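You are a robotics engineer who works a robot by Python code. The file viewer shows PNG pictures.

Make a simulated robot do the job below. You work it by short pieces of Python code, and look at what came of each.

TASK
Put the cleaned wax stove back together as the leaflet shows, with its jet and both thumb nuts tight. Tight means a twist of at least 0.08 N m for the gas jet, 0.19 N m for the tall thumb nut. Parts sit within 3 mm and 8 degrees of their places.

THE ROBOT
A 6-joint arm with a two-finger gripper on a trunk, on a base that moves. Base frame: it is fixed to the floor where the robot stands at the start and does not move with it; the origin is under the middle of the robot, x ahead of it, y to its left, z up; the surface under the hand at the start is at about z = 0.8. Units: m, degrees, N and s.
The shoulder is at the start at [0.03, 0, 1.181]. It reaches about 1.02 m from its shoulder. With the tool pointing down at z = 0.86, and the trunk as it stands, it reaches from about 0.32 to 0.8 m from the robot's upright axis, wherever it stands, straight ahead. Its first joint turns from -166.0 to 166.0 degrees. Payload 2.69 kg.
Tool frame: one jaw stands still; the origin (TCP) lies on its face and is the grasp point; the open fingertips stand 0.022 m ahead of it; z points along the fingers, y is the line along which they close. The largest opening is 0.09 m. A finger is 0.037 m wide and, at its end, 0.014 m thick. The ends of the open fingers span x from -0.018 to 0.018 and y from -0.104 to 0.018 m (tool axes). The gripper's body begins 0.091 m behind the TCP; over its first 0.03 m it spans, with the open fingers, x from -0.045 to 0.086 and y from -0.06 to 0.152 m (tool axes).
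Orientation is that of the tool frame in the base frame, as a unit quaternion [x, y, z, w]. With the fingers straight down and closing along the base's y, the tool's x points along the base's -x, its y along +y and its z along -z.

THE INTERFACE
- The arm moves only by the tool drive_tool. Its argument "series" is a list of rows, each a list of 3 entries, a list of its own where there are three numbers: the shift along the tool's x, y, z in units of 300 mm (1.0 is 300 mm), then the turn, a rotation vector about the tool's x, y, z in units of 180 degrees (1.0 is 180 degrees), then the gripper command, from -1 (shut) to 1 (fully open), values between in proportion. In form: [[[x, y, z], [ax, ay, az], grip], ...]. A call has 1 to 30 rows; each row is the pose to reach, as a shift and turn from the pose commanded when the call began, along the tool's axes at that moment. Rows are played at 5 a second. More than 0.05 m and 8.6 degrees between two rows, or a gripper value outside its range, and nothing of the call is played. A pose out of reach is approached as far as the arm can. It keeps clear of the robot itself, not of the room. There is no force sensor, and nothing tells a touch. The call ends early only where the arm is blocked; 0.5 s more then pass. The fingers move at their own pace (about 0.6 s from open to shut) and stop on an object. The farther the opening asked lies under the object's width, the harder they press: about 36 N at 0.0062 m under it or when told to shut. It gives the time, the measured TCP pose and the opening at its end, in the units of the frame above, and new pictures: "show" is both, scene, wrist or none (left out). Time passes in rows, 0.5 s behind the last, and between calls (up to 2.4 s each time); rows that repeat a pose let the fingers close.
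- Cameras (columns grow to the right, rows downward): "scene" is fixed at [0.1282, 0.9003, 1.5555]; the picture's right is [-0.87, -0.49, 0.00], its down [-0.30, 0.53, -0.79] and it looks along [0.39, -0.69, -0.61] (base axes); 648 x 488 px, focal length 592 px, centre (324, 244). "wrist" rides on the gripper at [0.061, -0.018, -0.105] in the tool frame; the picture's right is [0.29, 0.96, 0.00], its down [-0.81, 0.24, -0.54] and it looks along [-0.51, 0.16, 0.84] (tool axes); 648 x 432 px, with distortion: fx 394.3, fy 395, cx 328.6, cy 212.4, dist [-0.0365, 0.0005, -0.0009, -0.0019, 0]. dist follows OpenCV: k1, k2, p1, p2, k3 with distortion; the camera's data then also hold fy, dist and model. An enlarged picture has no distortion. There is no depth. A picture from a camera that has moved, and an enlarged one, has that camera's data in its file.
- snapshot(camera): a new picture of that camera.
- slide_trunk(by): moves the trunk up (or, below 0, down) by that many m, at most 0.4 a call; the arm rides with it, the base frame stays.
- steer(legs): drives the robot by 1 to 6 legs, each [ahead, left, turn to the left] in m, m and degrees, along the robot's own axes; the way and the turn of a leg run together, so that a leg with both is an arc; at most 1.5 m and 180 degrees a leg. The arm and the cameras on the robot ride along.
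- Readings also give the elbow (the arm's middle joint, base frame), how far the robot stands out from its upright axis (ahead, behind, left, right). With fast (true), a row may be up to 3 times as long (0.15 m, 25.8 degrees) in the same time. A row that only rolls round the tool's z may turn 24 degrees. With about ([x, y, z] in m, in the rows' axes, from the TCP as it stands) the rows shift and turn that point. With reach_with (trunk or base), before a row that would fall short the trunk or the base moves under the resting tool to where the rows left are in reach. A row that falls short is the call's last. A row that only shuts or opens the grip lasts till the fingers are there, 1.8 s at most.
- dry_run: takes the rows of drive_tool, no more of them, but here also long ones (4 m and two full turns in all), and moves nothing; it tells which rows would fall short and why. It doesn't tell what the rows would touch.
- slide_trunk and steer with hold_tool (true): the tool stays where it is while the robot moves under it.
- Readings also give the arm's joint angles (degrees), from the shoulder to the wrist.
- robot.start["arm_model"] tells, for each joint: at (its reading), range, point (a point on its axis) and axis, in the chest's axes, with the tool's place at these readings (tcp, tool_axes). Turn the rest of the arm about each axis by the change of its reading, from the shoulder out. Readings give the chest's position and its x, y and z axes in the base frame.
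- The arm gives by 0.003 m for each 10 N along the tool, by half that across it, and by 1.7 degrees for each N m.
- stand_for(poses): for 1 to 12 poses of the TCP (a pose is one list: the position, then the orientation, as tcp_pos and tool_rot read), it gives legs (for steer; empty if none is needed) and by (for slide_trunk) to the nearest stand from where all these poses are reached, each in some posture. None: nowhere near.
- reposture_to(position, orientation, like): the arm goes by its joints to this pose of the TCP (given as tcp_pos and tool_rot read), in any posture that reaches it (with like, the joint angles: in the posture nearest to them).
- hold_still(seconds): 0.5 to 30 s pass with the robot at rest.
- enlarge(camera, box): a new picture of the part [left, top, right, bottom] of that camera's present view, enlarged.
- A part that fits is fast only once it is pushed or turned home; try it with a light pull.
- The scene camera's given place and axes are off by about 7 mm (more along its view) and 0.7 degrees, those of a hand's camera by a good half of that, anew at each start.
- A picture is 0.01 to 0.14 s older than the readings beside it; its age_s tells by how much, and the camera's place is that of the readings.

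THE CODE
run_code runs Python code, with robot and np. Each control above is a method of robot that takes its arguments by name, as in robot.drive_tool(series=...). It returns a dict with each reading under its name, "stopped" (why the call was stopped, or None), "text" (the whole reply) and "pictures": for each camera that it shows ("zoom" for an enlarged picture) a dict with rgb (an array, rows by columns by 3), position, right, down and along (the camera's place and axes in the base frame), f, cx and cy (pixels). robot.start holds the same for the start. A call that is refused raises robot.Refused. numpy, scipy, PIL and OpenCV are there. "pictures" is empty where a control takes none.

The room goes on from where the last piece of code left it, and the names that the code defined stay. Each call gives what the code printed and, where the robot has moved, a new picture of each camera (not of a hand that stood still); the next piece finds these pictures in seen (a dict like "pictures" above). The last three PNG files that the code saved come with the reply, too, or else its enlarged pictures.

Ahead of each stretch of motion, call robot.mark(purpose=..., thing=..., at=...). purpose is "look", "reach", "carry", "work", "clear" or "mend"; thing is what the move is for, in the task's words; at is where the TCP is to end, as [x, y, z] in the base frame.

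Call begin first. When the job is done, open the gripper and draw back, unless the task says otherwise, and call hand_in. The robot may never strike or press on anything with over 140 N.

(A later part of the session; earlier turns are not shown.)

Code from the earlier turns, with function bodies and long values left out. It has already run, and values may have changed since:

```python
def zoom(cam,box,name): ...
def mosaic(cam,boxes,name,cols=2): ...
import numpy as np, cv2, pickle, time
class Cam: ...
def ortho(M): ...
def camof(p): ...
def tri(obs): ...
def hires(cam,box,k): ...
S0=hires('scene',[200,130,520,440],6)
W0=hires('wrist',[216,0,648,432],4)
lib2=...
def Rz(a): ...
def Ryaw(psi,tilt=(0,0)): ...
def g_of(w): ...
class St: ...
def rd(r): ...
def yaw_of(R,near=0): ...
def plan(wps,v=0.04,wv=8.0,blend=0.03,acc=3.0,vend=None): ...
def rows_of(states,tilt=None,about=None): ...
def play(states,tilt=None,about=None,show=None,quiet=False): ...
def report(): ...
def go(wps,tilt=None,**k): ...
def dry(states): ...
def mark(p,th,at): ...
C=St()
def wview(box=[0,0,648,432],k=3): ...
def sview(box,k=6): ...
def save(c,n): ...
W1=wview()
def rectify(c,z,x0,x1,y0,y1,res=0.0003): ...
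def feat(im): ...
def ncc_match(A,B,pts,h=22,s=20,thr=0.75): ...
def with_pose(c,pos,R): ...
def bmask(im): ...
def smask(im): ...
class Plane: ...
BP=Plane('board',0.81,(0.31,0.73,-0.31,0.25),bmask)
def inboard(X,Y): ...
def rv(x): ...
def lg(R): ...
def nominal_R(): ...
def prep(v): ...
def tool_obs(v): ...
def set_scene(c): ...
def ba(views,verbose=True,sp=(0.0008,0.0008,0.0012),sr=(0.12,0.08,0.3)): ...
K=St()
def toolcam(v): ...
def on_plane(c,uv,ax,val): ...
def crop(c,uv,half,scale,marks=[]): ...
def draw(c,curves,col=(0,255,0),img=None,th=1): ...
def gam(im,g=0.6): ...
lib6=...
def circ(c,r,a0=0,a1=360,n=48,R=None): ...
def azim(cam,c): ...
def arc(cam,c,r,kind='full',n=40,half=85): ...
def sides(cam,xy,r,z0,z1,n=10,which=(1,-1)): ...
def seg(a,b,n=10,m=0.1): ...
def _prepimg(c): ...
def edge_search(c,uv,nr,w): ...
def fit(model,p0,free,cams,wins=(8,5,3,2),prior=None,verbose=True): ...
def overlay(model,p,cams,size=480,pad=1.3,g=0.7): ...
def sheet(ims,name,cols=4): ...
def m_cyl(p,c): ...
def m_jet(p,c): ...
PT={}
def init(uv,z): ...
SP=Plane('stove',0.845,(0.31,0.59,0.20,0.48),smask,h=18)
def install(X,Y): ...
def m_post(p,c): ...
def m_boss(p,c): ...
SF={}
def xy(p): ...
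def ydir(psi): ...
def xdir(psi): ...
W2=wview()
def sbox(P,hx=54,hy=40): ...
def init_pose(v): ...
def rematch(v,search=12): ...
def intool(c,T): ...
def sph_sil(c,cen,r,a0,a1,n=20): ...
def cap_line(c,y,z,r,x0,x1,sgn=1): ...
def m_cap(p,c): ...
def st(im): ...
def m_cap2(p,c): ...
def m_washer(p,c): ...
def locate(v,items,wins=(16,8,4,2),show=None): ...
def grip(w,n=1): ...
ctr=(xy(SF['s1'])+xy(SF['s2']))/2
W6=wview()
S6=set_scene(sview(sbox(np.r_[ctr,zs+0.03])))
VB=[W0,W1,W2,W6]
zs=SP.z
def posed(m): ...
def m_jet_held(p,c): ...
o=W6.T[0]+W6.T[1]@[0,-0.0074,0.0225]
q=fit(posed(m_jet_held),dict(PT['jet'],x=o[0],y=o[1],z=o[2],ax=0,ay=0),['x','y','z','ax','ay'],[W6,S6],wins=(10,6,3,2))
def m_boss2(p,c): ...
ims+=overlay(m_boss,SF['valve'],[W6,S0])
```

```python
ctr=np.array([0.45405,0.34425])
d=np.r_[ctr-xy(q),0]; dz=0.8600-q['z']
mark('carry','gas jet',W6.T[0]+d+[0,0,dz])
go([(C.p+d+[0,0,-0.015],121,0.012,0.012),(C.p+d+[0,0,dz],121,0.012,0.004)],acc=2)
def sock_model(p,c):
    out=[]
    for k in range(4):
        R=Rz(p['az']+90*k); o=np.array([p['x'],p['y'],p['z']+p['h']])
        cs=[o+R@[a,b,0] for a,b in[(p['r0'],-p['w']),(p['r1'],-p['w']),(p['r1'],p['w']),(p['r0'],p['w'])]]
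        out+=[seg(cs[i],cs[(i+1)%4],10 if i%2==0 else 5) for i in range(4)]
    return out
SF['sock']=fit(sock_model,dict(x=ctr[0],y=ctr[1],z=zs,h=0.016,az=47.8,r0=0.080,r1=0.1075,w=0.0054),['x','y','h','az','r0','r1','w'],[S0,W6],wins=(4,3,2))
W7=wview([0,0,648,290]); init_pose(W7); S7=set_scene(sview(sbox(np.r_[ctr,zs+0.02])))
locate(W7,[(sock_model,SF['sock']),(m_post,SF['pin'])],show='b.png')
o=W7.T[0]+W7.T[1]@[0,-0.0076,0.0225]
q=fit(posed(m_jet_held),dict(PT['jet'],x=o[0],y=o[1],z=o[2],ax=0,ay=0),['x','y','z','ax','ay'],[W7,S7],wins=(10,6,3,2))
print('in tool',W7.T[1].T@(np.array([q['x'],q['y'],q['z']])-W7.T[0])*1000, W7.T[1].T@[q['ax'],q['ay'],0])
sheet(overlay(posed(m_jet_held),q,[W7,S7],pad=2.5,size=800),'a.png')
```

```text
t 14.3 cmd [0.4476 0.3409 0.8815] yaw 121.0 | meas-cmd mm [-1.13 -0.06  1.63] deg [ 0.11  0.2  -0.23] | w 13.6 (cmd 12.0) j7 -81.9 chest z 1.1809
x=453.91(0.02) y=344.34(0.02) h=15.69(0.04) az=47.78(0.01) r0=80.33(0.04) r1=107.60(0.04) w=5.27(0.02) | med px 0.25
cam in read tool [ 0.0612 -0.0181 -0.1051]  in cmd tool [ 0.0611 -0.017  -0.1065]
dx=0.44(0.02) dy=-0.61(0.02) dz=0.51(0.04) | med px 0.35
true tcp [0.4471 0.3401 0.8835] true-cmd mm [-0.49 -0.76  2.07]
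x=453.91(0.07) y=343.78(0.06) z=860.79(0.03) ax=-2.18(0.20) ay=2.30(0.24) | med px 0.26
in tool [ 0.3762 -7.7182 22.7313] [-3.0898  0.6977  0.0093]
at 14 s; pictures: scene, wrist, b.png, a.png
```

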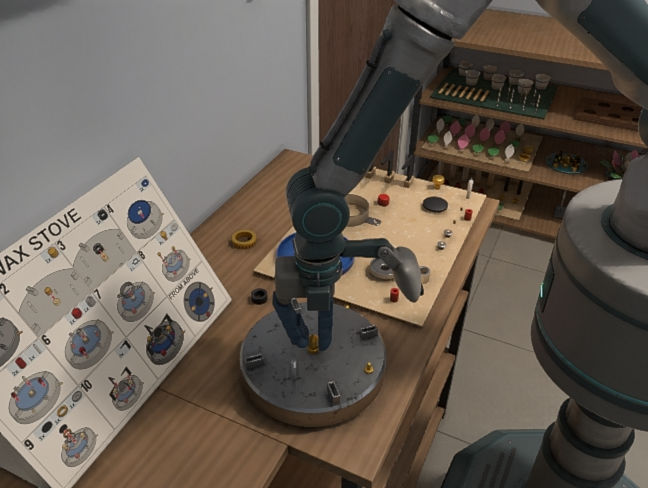

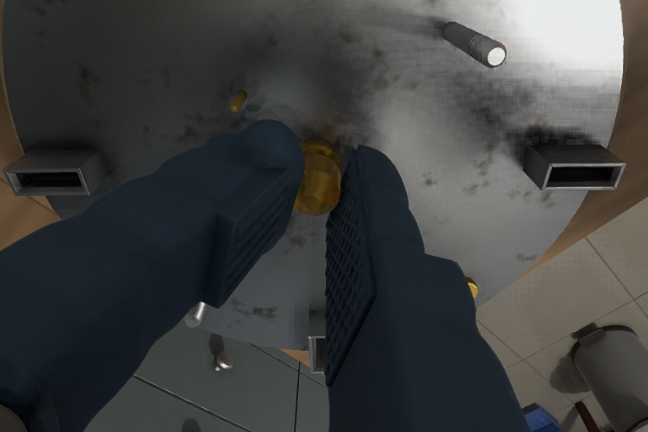

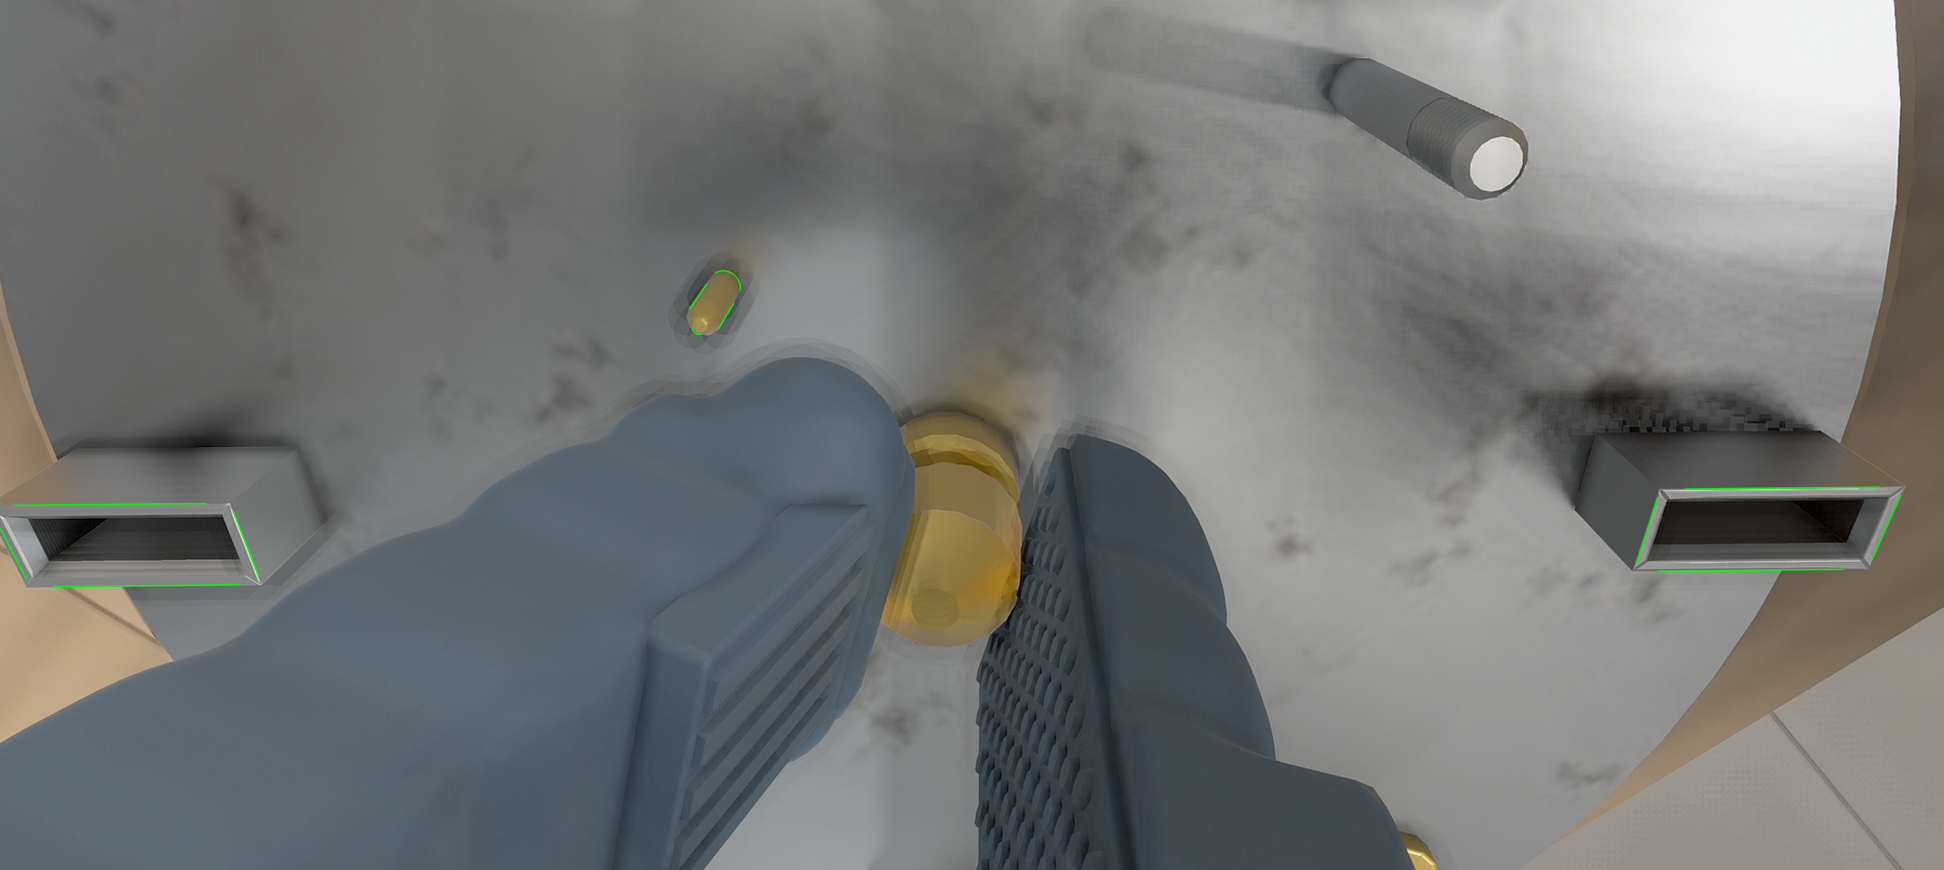

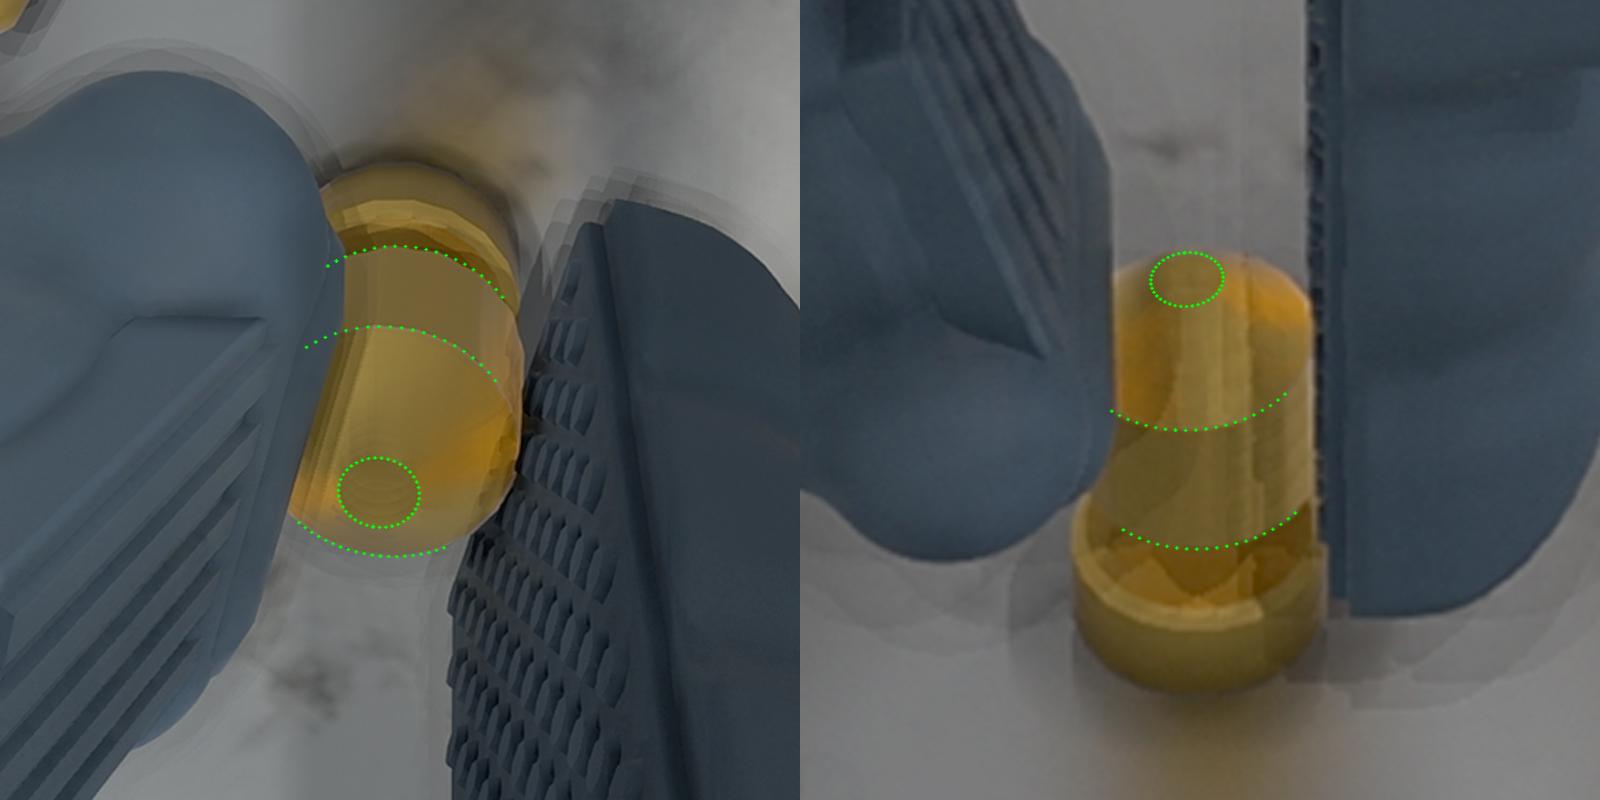

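```python
def look_stove(items=None,sb=None,box=[0,0,648,290],show=None,sz=(54,40)):
    v=wview(box); init_pose(v)
    locate(v,items or [(sock_model,SF['sock'])],show=show)
    s=set_scene(sview(sbox(np.r_[ctr,zs+0.02] if sb is None else sb,*sz)))
    return v,s
def held(v,s,m,p0,loc,free=('x','y','z','ax','ay'),wins=(10,6,3,2),name='a.png',pad=2.0,cams=None,size=700,prior=None):
    o=v.T[0]+v.T[1]@np.array(loc); cams=cams or [v,s]
    q=fit(posed(m),dict(dict(ax=0,ay=0),**dict(p0,x=o[0],y=o[1],z=o[2])),list(free),cams,wins=wins,prior=prior)
    l=v.T[1].T@(np.array([q['x'],q['y'],q['z']])-v.T[0])
    print('in tool',(l*1000).round(2),'tilt',(v.T[1].T@[q['ax'],q['ay'],0]).round(1)[:2])
    if name: sheet(overlay(posed(m),q,[v,s],pad=pad,size=size),name)
    return q,l
go([(C.p+[0.0001,0.0004,-0.0025],121,0.012,0.002)],acc=1)
v,s=look_stove()
q,l=held(v,s,m_jet_held,PT['jet'],[0,-0.0076,0.0225])
```

```text
t 15.0 cmd [0.4477 0.3413 0.879 ] yaw 121.0 | meas-cmd mm [-0.93 -1.56  2.13] deg [ 0.11  0.2  -0.23] | w 13.2 (cmd 12.0) j7 -81.8 chest z 1.1809
cam in read tool [ 0.061  -0.0173 -0.1052]  in cmd tool [ 0.0623 -0.0156 -0.1071]
dx=0.18(0.03) dy=0.23(0.03) dz=-0.25(0.03) | med px 0.36
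true tcp [0.4469 0.3403 0.8807] true-cmd mm [-0.88 -0.95  1.7 ]
x=454.16(0.08) y=344.39(0.06) z=857.48(0.03) ax=0.10(0.21) ay=-0.41(0.29) | med px 0.28
in tool [ 0.31 -8.39 23.18] tilt [0.4 0.1]
at 15 s; pictures: scene, wrist, a.png
```

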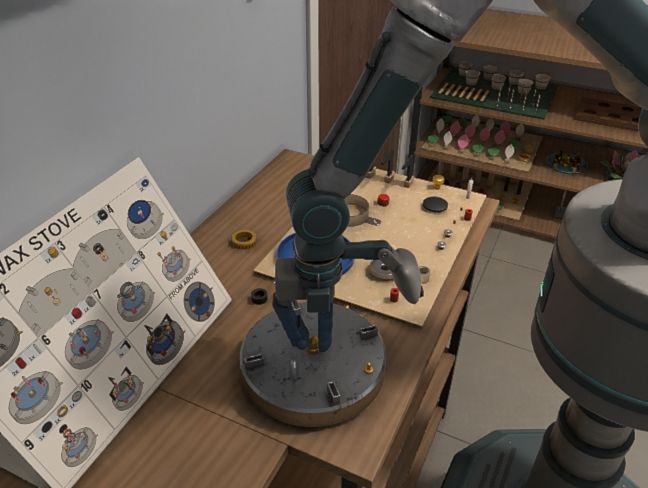

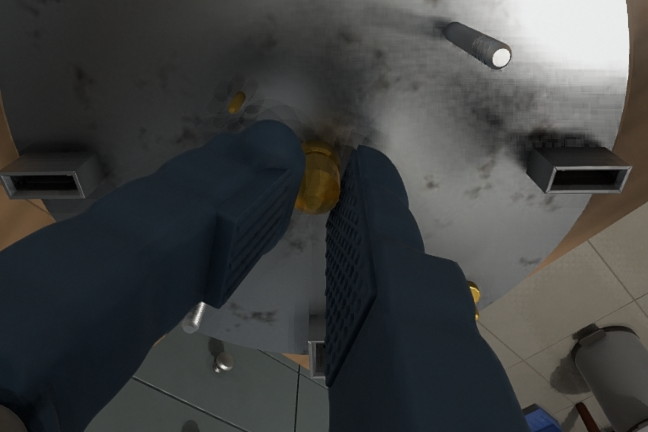

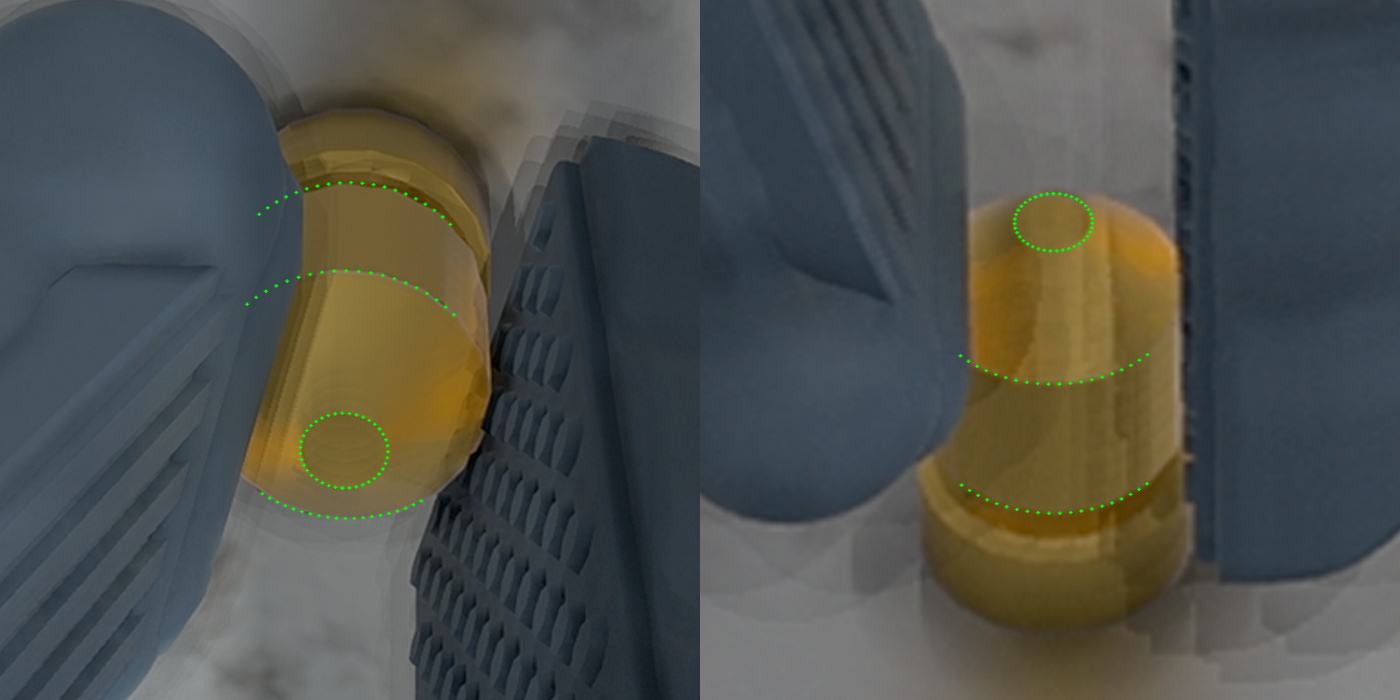

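```python
def turn_states(cen,loc,psi1,z1,w,step=16,ramp=2,w1=None):
    """turn about the upright axis through cen (command coordinates); loc: the axis in the tool frame"""
    d=psi1-C.psi; n=int(np.ceil(abs(d)/step))+ramp
    wts=np.minimum(1,np.minimum(np.arange(1,n+1),np.arange(n,0,-1))/(ramp+1)); s=np.cumsum(wts)/wts.sum()
    e0=C.p[:2]-(cen-(Ryaw(C.psi)@np.r_[loc,0])[:2]); out=[]
    for k,u in enumerate(s):
        a=C.psi+d*u; p=cen-(Ryaw(a)@np.r_[loc,0])[:2]+e0*max(0,1-(k+1)/2)
        out.append(np.r_[p,C.p[2]+(z1-C.p[2])*u,a,w if w1 is None else w+(w1-w)*u])
    return np.array(out)
cen=ctr+[0.0004,0.0004]
st=turn_states(cen,[0.0002,-0.0082],-122,C.p[2]-0.001,0.012)
print(np.diff(st[:,3]).round(1)); dry(st)
```

```text
[-10.1 -15.2 -15.2 -15.2 -15.2 -15.2 -15.2 -15.2 -15.2 -15.2 -15.2 -15.2 -15.2 -15.2 -15.2 -10.1  -5.1]
would fall short: row 13, 14, 15, 16, 17, 18 (row 13: joint 6 at its end (1 is at the shoulder); short by 0.002 m and 85.0 degrees; another posture of the arm reaches the last pose; with reach_with the robot looks for a place from which the rows are in reach)
at 15 s; pictures: scene, wrist
```

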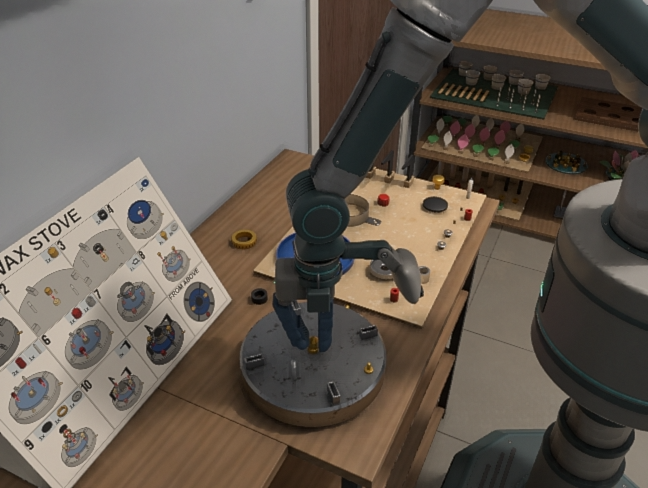

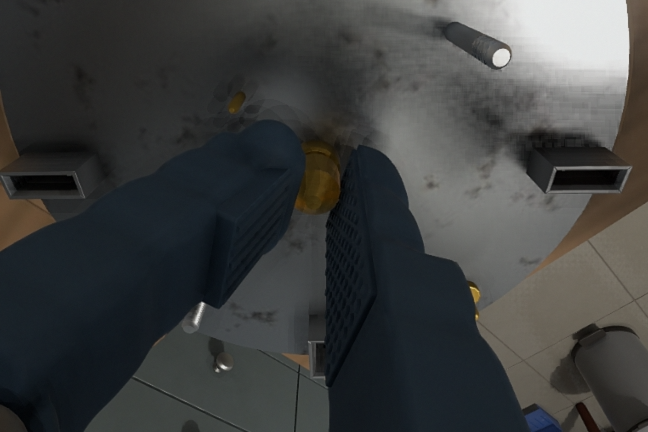

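```python
lib2=lib2.replace("R0=Ryaw(C.psi,C.tilt); rows=[]; n=len(states)","R0=Ryaw(C.psi,C.tilt); rows=[]; n=len(states); prev=np.zeros(3)").replace("""        rv=Rot.from_matrix(R0.T@R).as_rotvec()
""","""        rv=Rot.from_matrix(R0.T@R).as_rotvec(); an=np.linalg.norm(rv)
        if an>1e-6:
            alt=rv*(1-2*np.pi/an)
            if np.linalg.norm(alt-prev)<np.linalg.norm(rv-prev): rv=alt
        prev=rv
""")
open('lib2.py','w').write(lib2); _St=St; exec(lib2)
print(np.array([r[1] for r in rows_of(st)])[:,2]); dry(st)
```

```text
[0.0281 0.0844 0.1688 0.2531 0.3375 0.4219 0.5063 0.5906 0.675  0.7594 0.8438 0.9281 1.0125 1.0969 1.1813 1.2656 1.3219 1.35  ]
every row is in reach
at 15 s; pictures: scene, wrist
```

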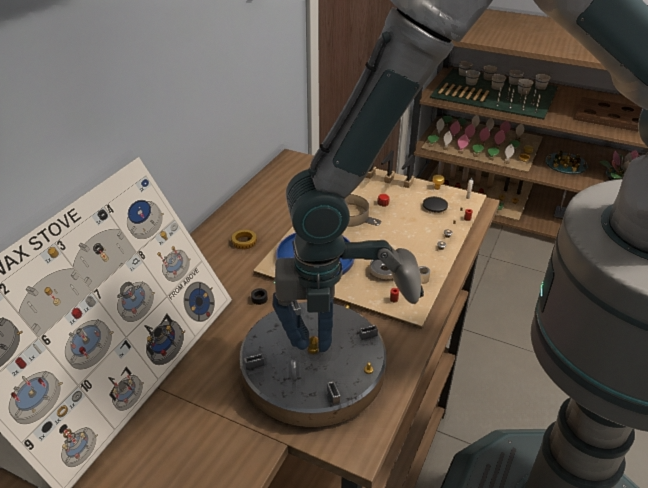

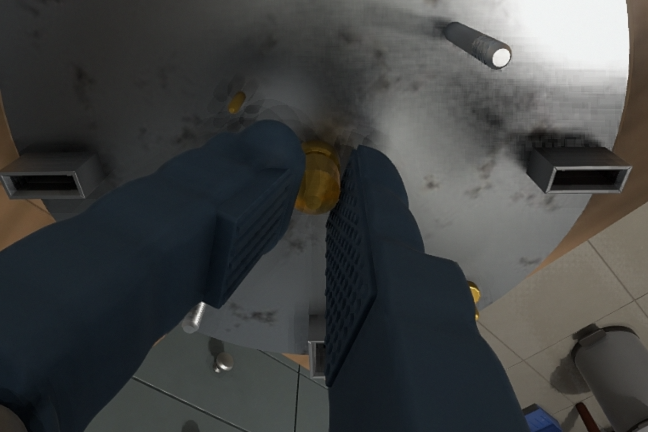

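```python
mark('work','gas jet',st[-1][:3])
r=play(st); print(r['text'])
W8=wview(); init_pose(W8); rematch(W8); S8=set_scene(sview(sbox(np.r_[ctr,zs+0.02])))
locate(W8,[(sock_model,SF['sock'])],show='b.png')
q,l=held(W8,S8,m_jet_held,PT['jet'],[0.3e-3,-0.0082,0.0225],cams=[W8],free=('x','y','z'))
```

```text
Traceback (most recent call last):
  File "code32", line 3, in <module>
    r=play(st); print(r['text'])
Refused: row 3 steps farther than a row can; nothing moved
at 15 s; pictures: scene, wrist
```

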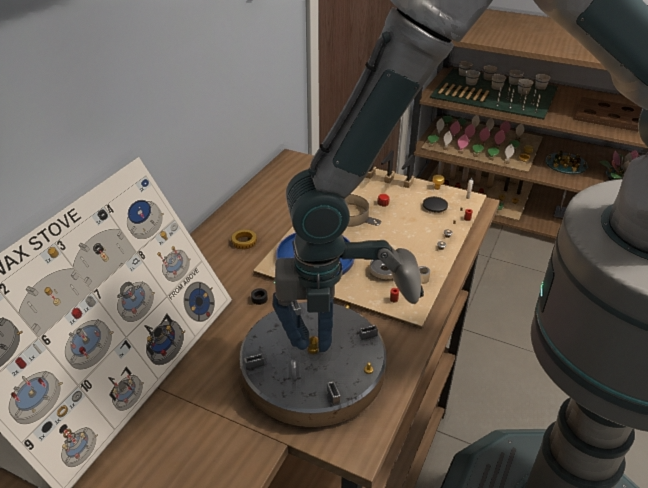

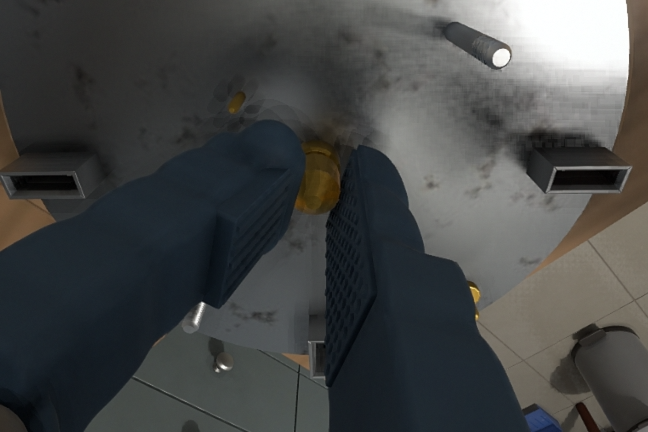

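```python
ab=np.array([0.0002,-0.0082,0])
try:
    r=play(st,about=ab)
except robot.Refused as e:
    print('refused',e)
    st=turn_states(cen,ab[:2],-122,C.p[2]-0.001,0.012,step=12.5,ramp=1)
    r=play(st,about=ab)
print(r['text'])
W8=wview(); init_pose(W8); rematch(W8); S8=set_scene(sview(sbox(np.r_[ctr,zs+0.02])))
locate(W8,[(sock_model,SF['sock'])],show='b.png')
q,l=held(W8,S8,m_jet_held,PT['jet'],[0.3e-3,-0.0082,0.0225],cams=[W8],free=('x','y','z'))
```

```text
refused row 3 steps farther than a row can; nothing moved
t 19.6 cmd [0.4613 0.3401 0.878 ] yaw -122.0 | meas-cmd mm [0.7  1.36 2.13] deg [ 0.1   0.06 -0.1 ] | w 13.5 (cmd 12.0) j7 160.0 chest z 1.1809
t: 19.6
tcp_pos: [0.462, 0.3415, 0.8801]
tool_rot: [0.875, 0.484, 0.0, -0.001]
opening: 0.0135
joint angles: [-38.3, 47.5, 0.0, 102.8, 0.3, 29.4, 160.0]
elbow: [0.2866, 0.204, 1.4254]
joints allow a turn about the tool's z of: [10.0, -330.0]
trunk travel left (down, up): [-0.25, 0.29]
robot x, y, heading: [-0.0017, 0.0002, -0.3]
stands out: [0.612, 0.27, 0.424, 0.27]
chest position: [0.0045, 0.0021, 1.1809]
chest axes: [[1.0, 0.0, -0.0028], [0.0, 1.0, -0.002], [0.0028, 0.002, 1.0]]
cam in read tool [ 0.0603 -0.0193 -0.1047]  in cmd tool [ 0.0617 -0.0191 -0.1069]
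{'board': 13, 'stove': 17}
dx=0.60(0.03) dy=-0.06(0.03) dz=0.40(0.04) | med px 0.35
true tcp [0.4616 0.341  0.8801] true-cmd mm [0.31 0.84 2.15]
x=453.98(0.04) y=343.93(0.12) z=855.90(0.22) | med px 0.56
in tool [-1.58 -7.97 24.24] tilt [0. 0.]
at 20 s; pictures: scene, wrist, b.png, a.png
```

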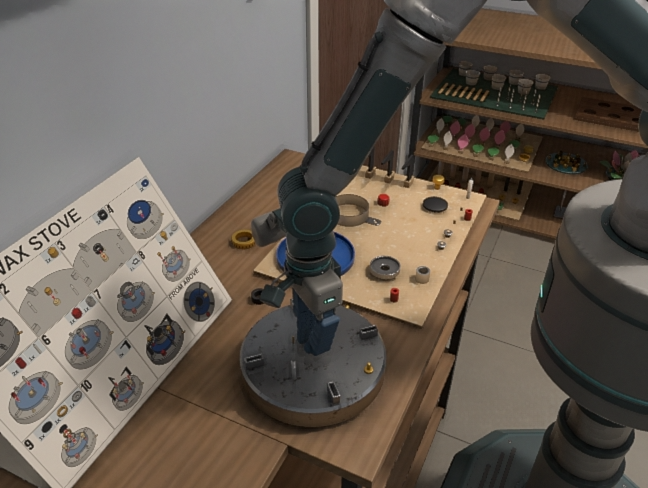

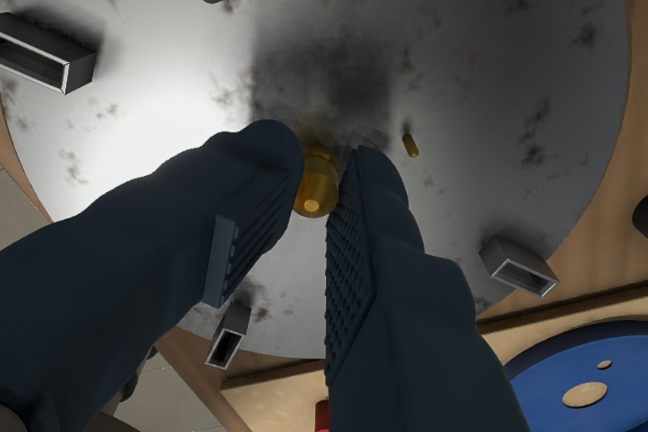

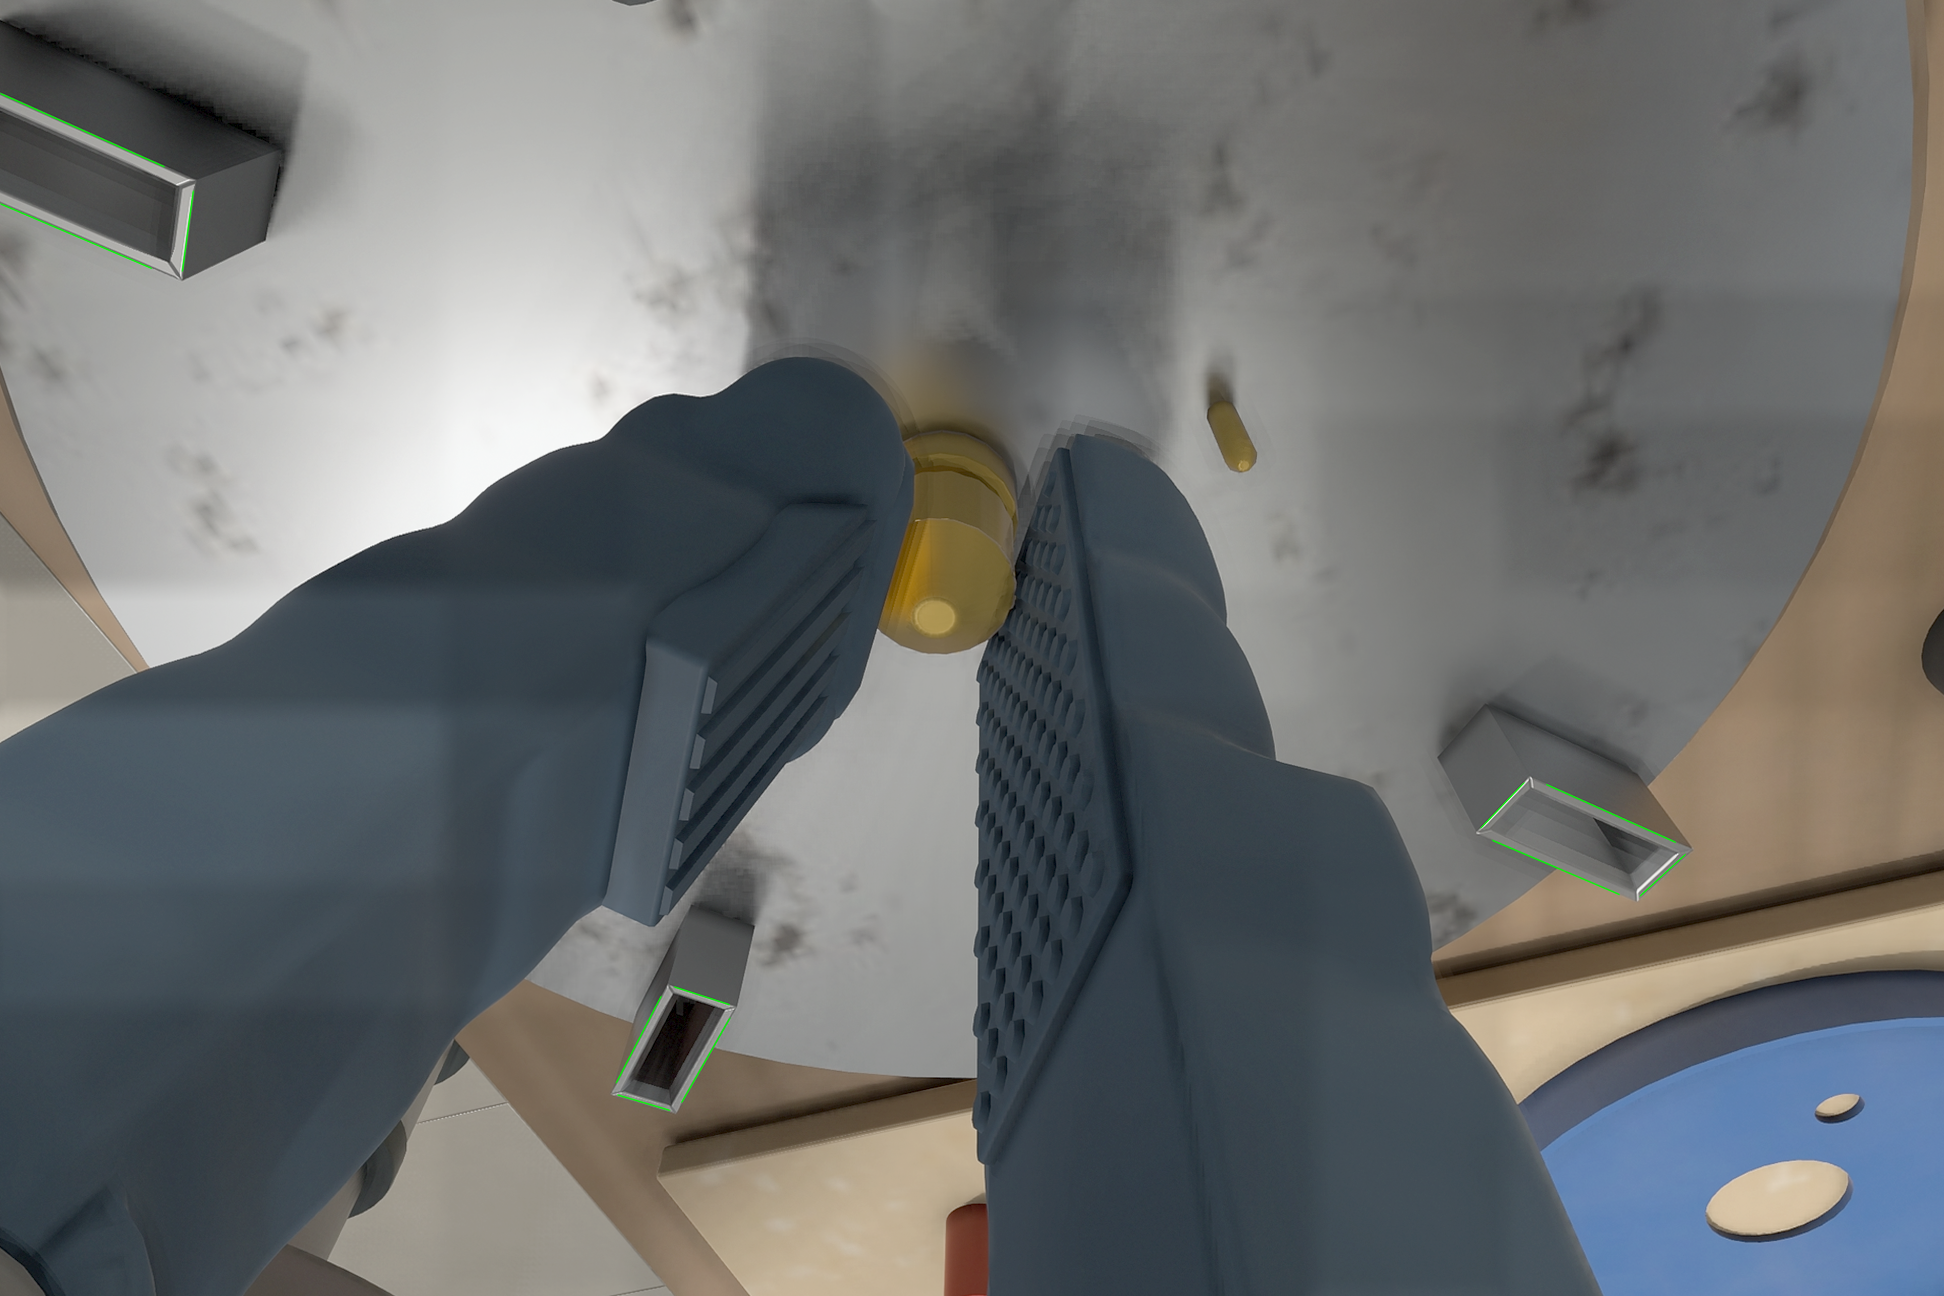

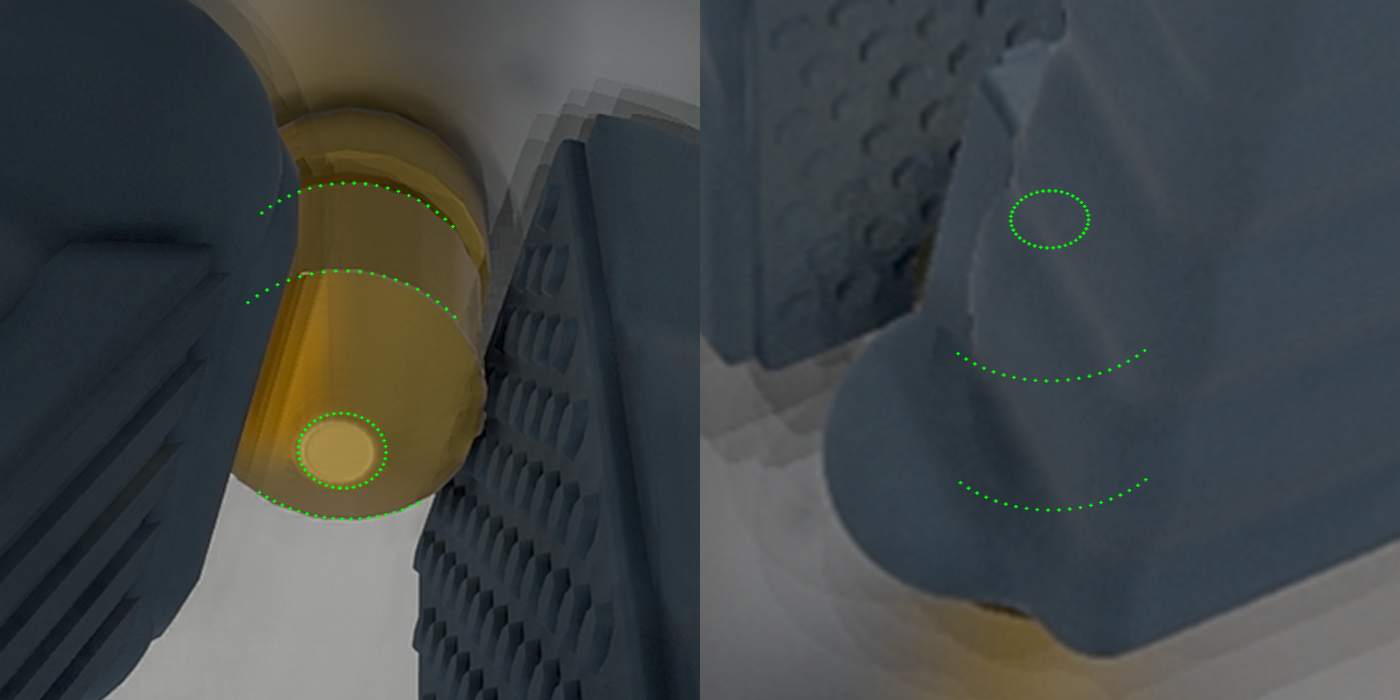

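```python
def jet_z(v,z0):
    def m(p,c): return [arc(c,(ctr[0],ctr[1],p['z']+0.01207),0.0084,'front',half=45),arc(c,(ctr[0],ctr[1],p['z']),0.0084,'front',half=45),arc(c,(ctr[0],ctr[1],p['z']+0.01207),0.0084,'back',half=35)]
    p=fit(m,dict(z=z0),['z'],[v],wins=(6,3,2)); return p['z']
jet_z(v,0.8575); jet_z(W8,0.8565)
LOC=[W0,W1,W2,W6,W7,v,W8]
def mount_check():
    A=[];b=[]
    for u in LOC:
        ob=tool_obs(u); R=u.T[1]
        for k in (0,1):
            e=u.T[0]-ob[k][0]; A.append(np.c_[np.eye(2),R[:2,:2]*(1 if k==0 else 1)]); b.append(e[:2])
    A=np.concatenate(A); b=np.concatenate(b); x=np.linalg.lstsq(A,b,rcond=None)[0]
    print('world shift',(x[:2]*1000).round(2),'tool shift',(x[2:]*1000).round(2),'rms',np.std(b-A@x)*1000)
    for u in LOC:
        ob=tool_obs(u); print('yaw %4.0f'%u.cmd[1],u.T[0].round(3),*[((u.T[0]-o[0])*1000).round(1) for o in ob],np.degrees(lg(u.T[1]@ob[2][1].T)).round(2))
mount_check()
```

```text
z=857.51(0.04) | med px 0.49
z=856.50(0.03) | med px 0.38
world shift [ 0.22 -0.09] tool shift [-0.08  0.06] rms 0.6340862209856915
yaw    0 [ 0.494 -0.248  1.101] [-0.8 -0.6  0.6] [ 0.7  0.8 -0.5] [-0.8 -0.6  0.6] [ 0.    0.06 -0.02]
yaw   80 [ 0.424 -0.05   0.992] [-0.5  0.5 -0.2] [ 1.  -0.5 -0.6] [-1.3  0.   2.3] [-0.17 -0.11  0.15]
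yaw  107 [ 0.406 -0.028  0.871] [ 0.2 -1.1  0.6] [0.3 0.2 0.1] [-1.2  0.1  1.9] [ 0.11  0.2  -0.19]
yaw  121 [0.444 0.342 0.911] [-1.   0.   0.5] [ 0.3  0.8 -0.7] [-0.4 -0.4  1.3] [ 0.14  0.16 -0.24]
yaw  121 [0.447 0.34  0.884] [ 0.6 -0.7  0.4] [ 0.4 -0.6  0.3] [-0.5 -0.8  2.1] [ 0.1   0.14 -0.21]
yaw  121 [0.447 0.34  0.881] [ 0.1  0.6 -0.4] [ 0.6  0.8 -0.7] [-0.9 -1.   1.7] [ 0.16  0.17 -0.32]
yaw -122 [0.462 0.341 0.88 ] [-0.4 -0.5  0. ] [ 1.1 -0.7  0.4] [0.3 0.8 2.2] [ 0.16  0.08 -0.05]
at 20 s; pictures: none, as the robot has not moved
```

```python
def rewind(cen,r_open,w_open,psi1,z1,lift=0.003,step=11.2):
    st=[np.r_[C.p,C.psi,w_open]]
    d=psi1-C.psi; n=int(np.ceil(abs(d)/step)); n=min(n,29) if abs(d)/29<=step*1.03 else n
    z0=C.p[2]
    st[0][:2]=cen+r_open*ydir(C.psi)[:2]
    for k in range(1,n+1):
        u=k/n; a=C.psi+d*u
        st.append(np.r_[cen+r_open*ydir(a)[:2],z0+(z1-z0)*u+lift*np.sin(np.pi*u),a,w_open])
    return np.array(st)
cen=ctr+[0.00015,0.0]
st=rewind(cen,0.0096,0.0205,196,0.8742,lift=0.003,step=11.0)
print(len(st),np.linalg.norm(np.diff(st[:,:3],axis=0),axis=1).max()); dry(st)
mark('work','gas jet',st[-1][:3])
play(st)
play([np.r_[cen+0.0085*ydir(C.psi)[:2],C.p[2],C.psi,0.0205],np.r_[cen+0.0084*ydir(C.psi)[:2],C.p[2],C.psi,0.012]])
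v,s=look_stove(show='b.png'); LOC.append(v); jet_z(v,0.8565)
save(gam(crop(v,(950,540),200,2.5).img),'a.png')
```

```text
30 0.001889882192171201
every row is in reach
t 26.0 cmd [0.4568 0.335  0.8742] yaw 196.0 | meas-cmd mm [1.25 0.78 1.5 ] deg [-0.24  0.08  0.44] | w 20.4 (cmd 20.5) j7 -157.9 chest z 1.1809
t 26.8 cmd [0.4565 0.3362 0.8742] yaw 196.0 | meas-cmd mm [0.78 0.72 2.8 ] deg [-0.15  0.21 -0.26] | w 15.1 (cmd 12.0) j7 -157.6 chest z 1.1809
cam in read tool [ 0.0591 -0.0183 -0.1055]  in cmd tool [ 0.0606 -0.0187 -0.108 ]
dx=-0.54(0.03) dy=10.81(0.39) dz=15.05(0.53) | med px 0.04
true tcp [0.4556 0.3473 0.8917] true-cmd mm [-0.9  11.17 17.5 ]
z=856.98(0.09) | med px 0.54
at 27 s; pictures: scene, wrist, b.png, a.png
```

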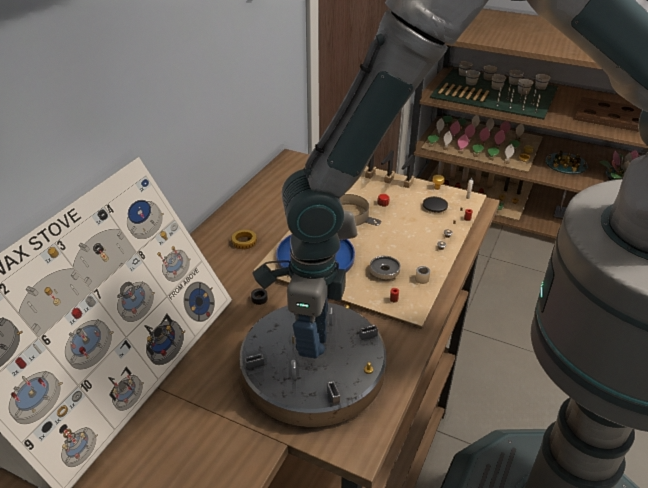

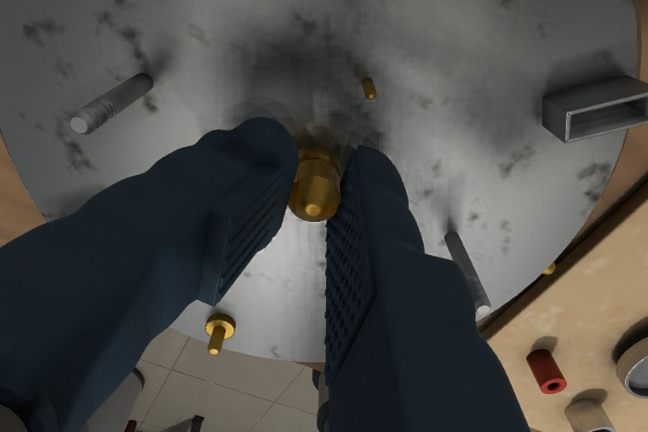

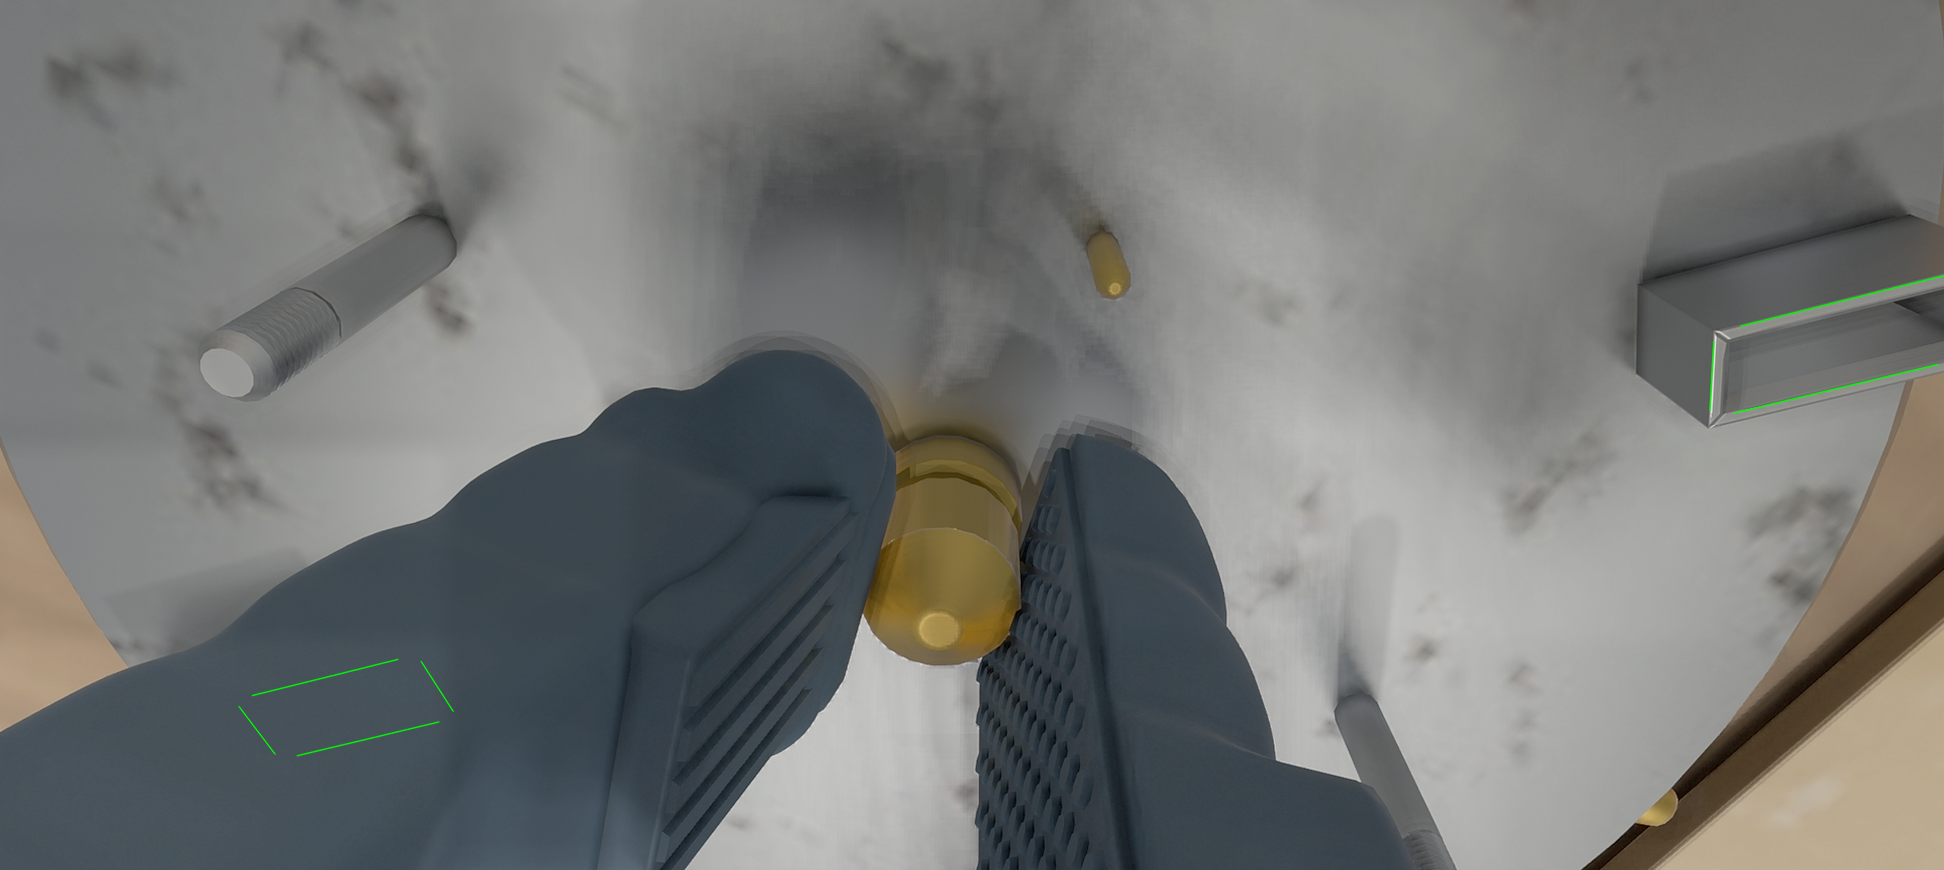

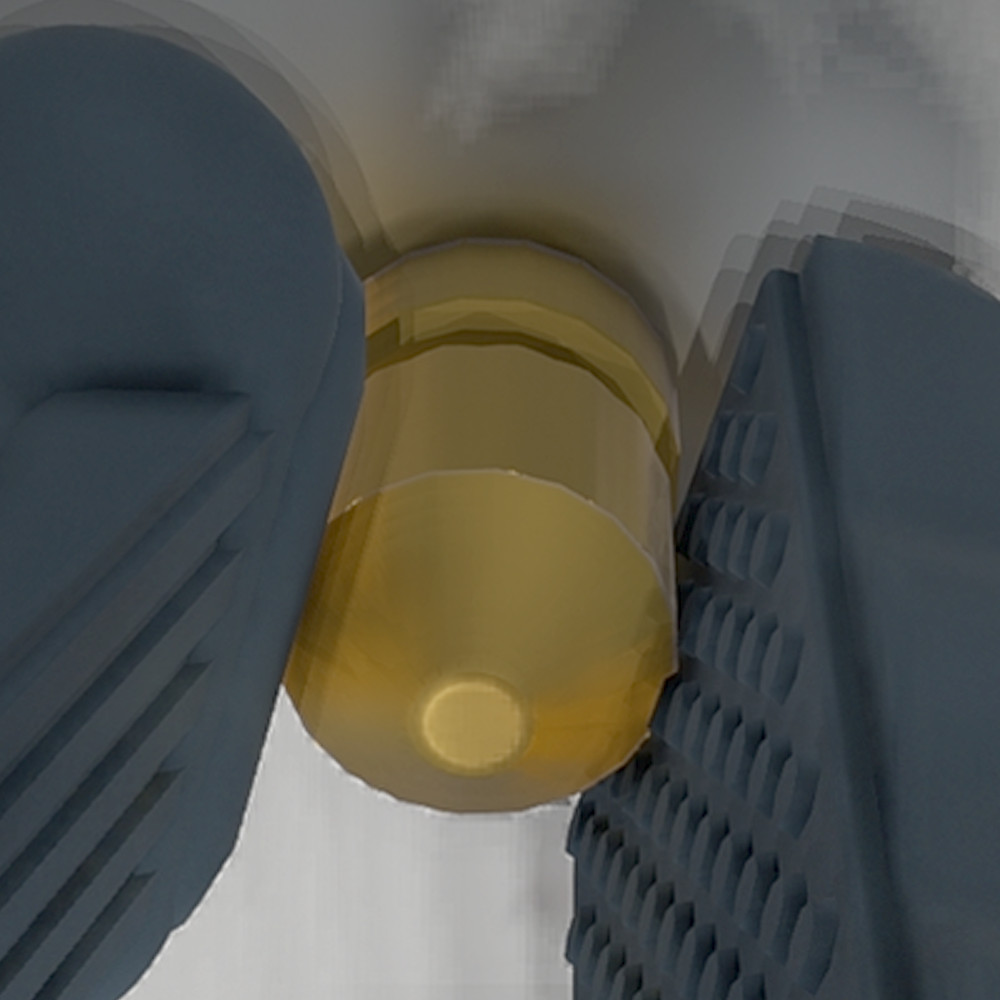

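```python
lib6=lib6.replace("""            if prior: out.append(np.array([(q[k]-v[0])/v[1] for k,v in prior.items()])*0.7)
            return np.concatenate(out)
        s=least_squares(res,[p[k] for k in free],loss='cauchy',f_scale=max(0.7,w/4),x_scale='jac',diff_step=None)""",
"""            e=np.concatenate(out); fs=max(0.7,w/4); e=np.sign(e)*fs*np.sqrt(np.log1p((e/fs)**2))
            if prior: e=np.r_[e,np.array([(q[k]-v[0])/v[1] for k,v in prior.items()])*fs*3]
            return e
        s=least_squares(res,[p[k] for k in free],x_scale='jac',max_nfev=40)""")
open('lib6.py','w').write(lib6); exec(lib6)
def finger_mask(v):
    f=cv2.GaussianBlur(v.img,(0,0),2).astype(np.float32)+1
    m=((f[...,2]/f[...,0]>1.2)&(f[...,1]/f[...,2]>0.7)).astype(np.uint8)
    m=cv2.morphologyEx(m,cv2.MORPH_OPEN,np.ones((15,15),np.uint8))
    return cv2.dilate(m,np.ones((13,13),np.uint8))>0
def m_stud(p,c):
    xy_=(p['x'],p['y']); return sides(c,xy_,p['r'],p['z']+p.get('h0',0.003),p['z']+p['h']-0.003,n=14)+[arc(c,(*xy_,p['z']+p['h']),0.0021,'full',n=20)]
for k in('s1','s2'): SF[k]['h']=0.040
def stove_items(): return [(sock_model,SF['sock']),(m_post,SF['pin']),(m_stud,SF['s1']),(m_stud,SF['s2']),(m_boss,SF['valve'])]
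init_pose(v); v.occ=finger_mask(v); locate(v,stove_items(),show='b.png'); jet_z(v,0.8565)
```

```text
dx=0.23(0.01) dy=0.26(0.01) dz=-0.05(0.03) | med px 0.41
true tcp [0.4564 0.3368 0.8766] true-cmd mm [-0.12  0.62  2.4 ]
z=856.85(0.03) | med px 0.45
at 27 s; pictures: b.png
```

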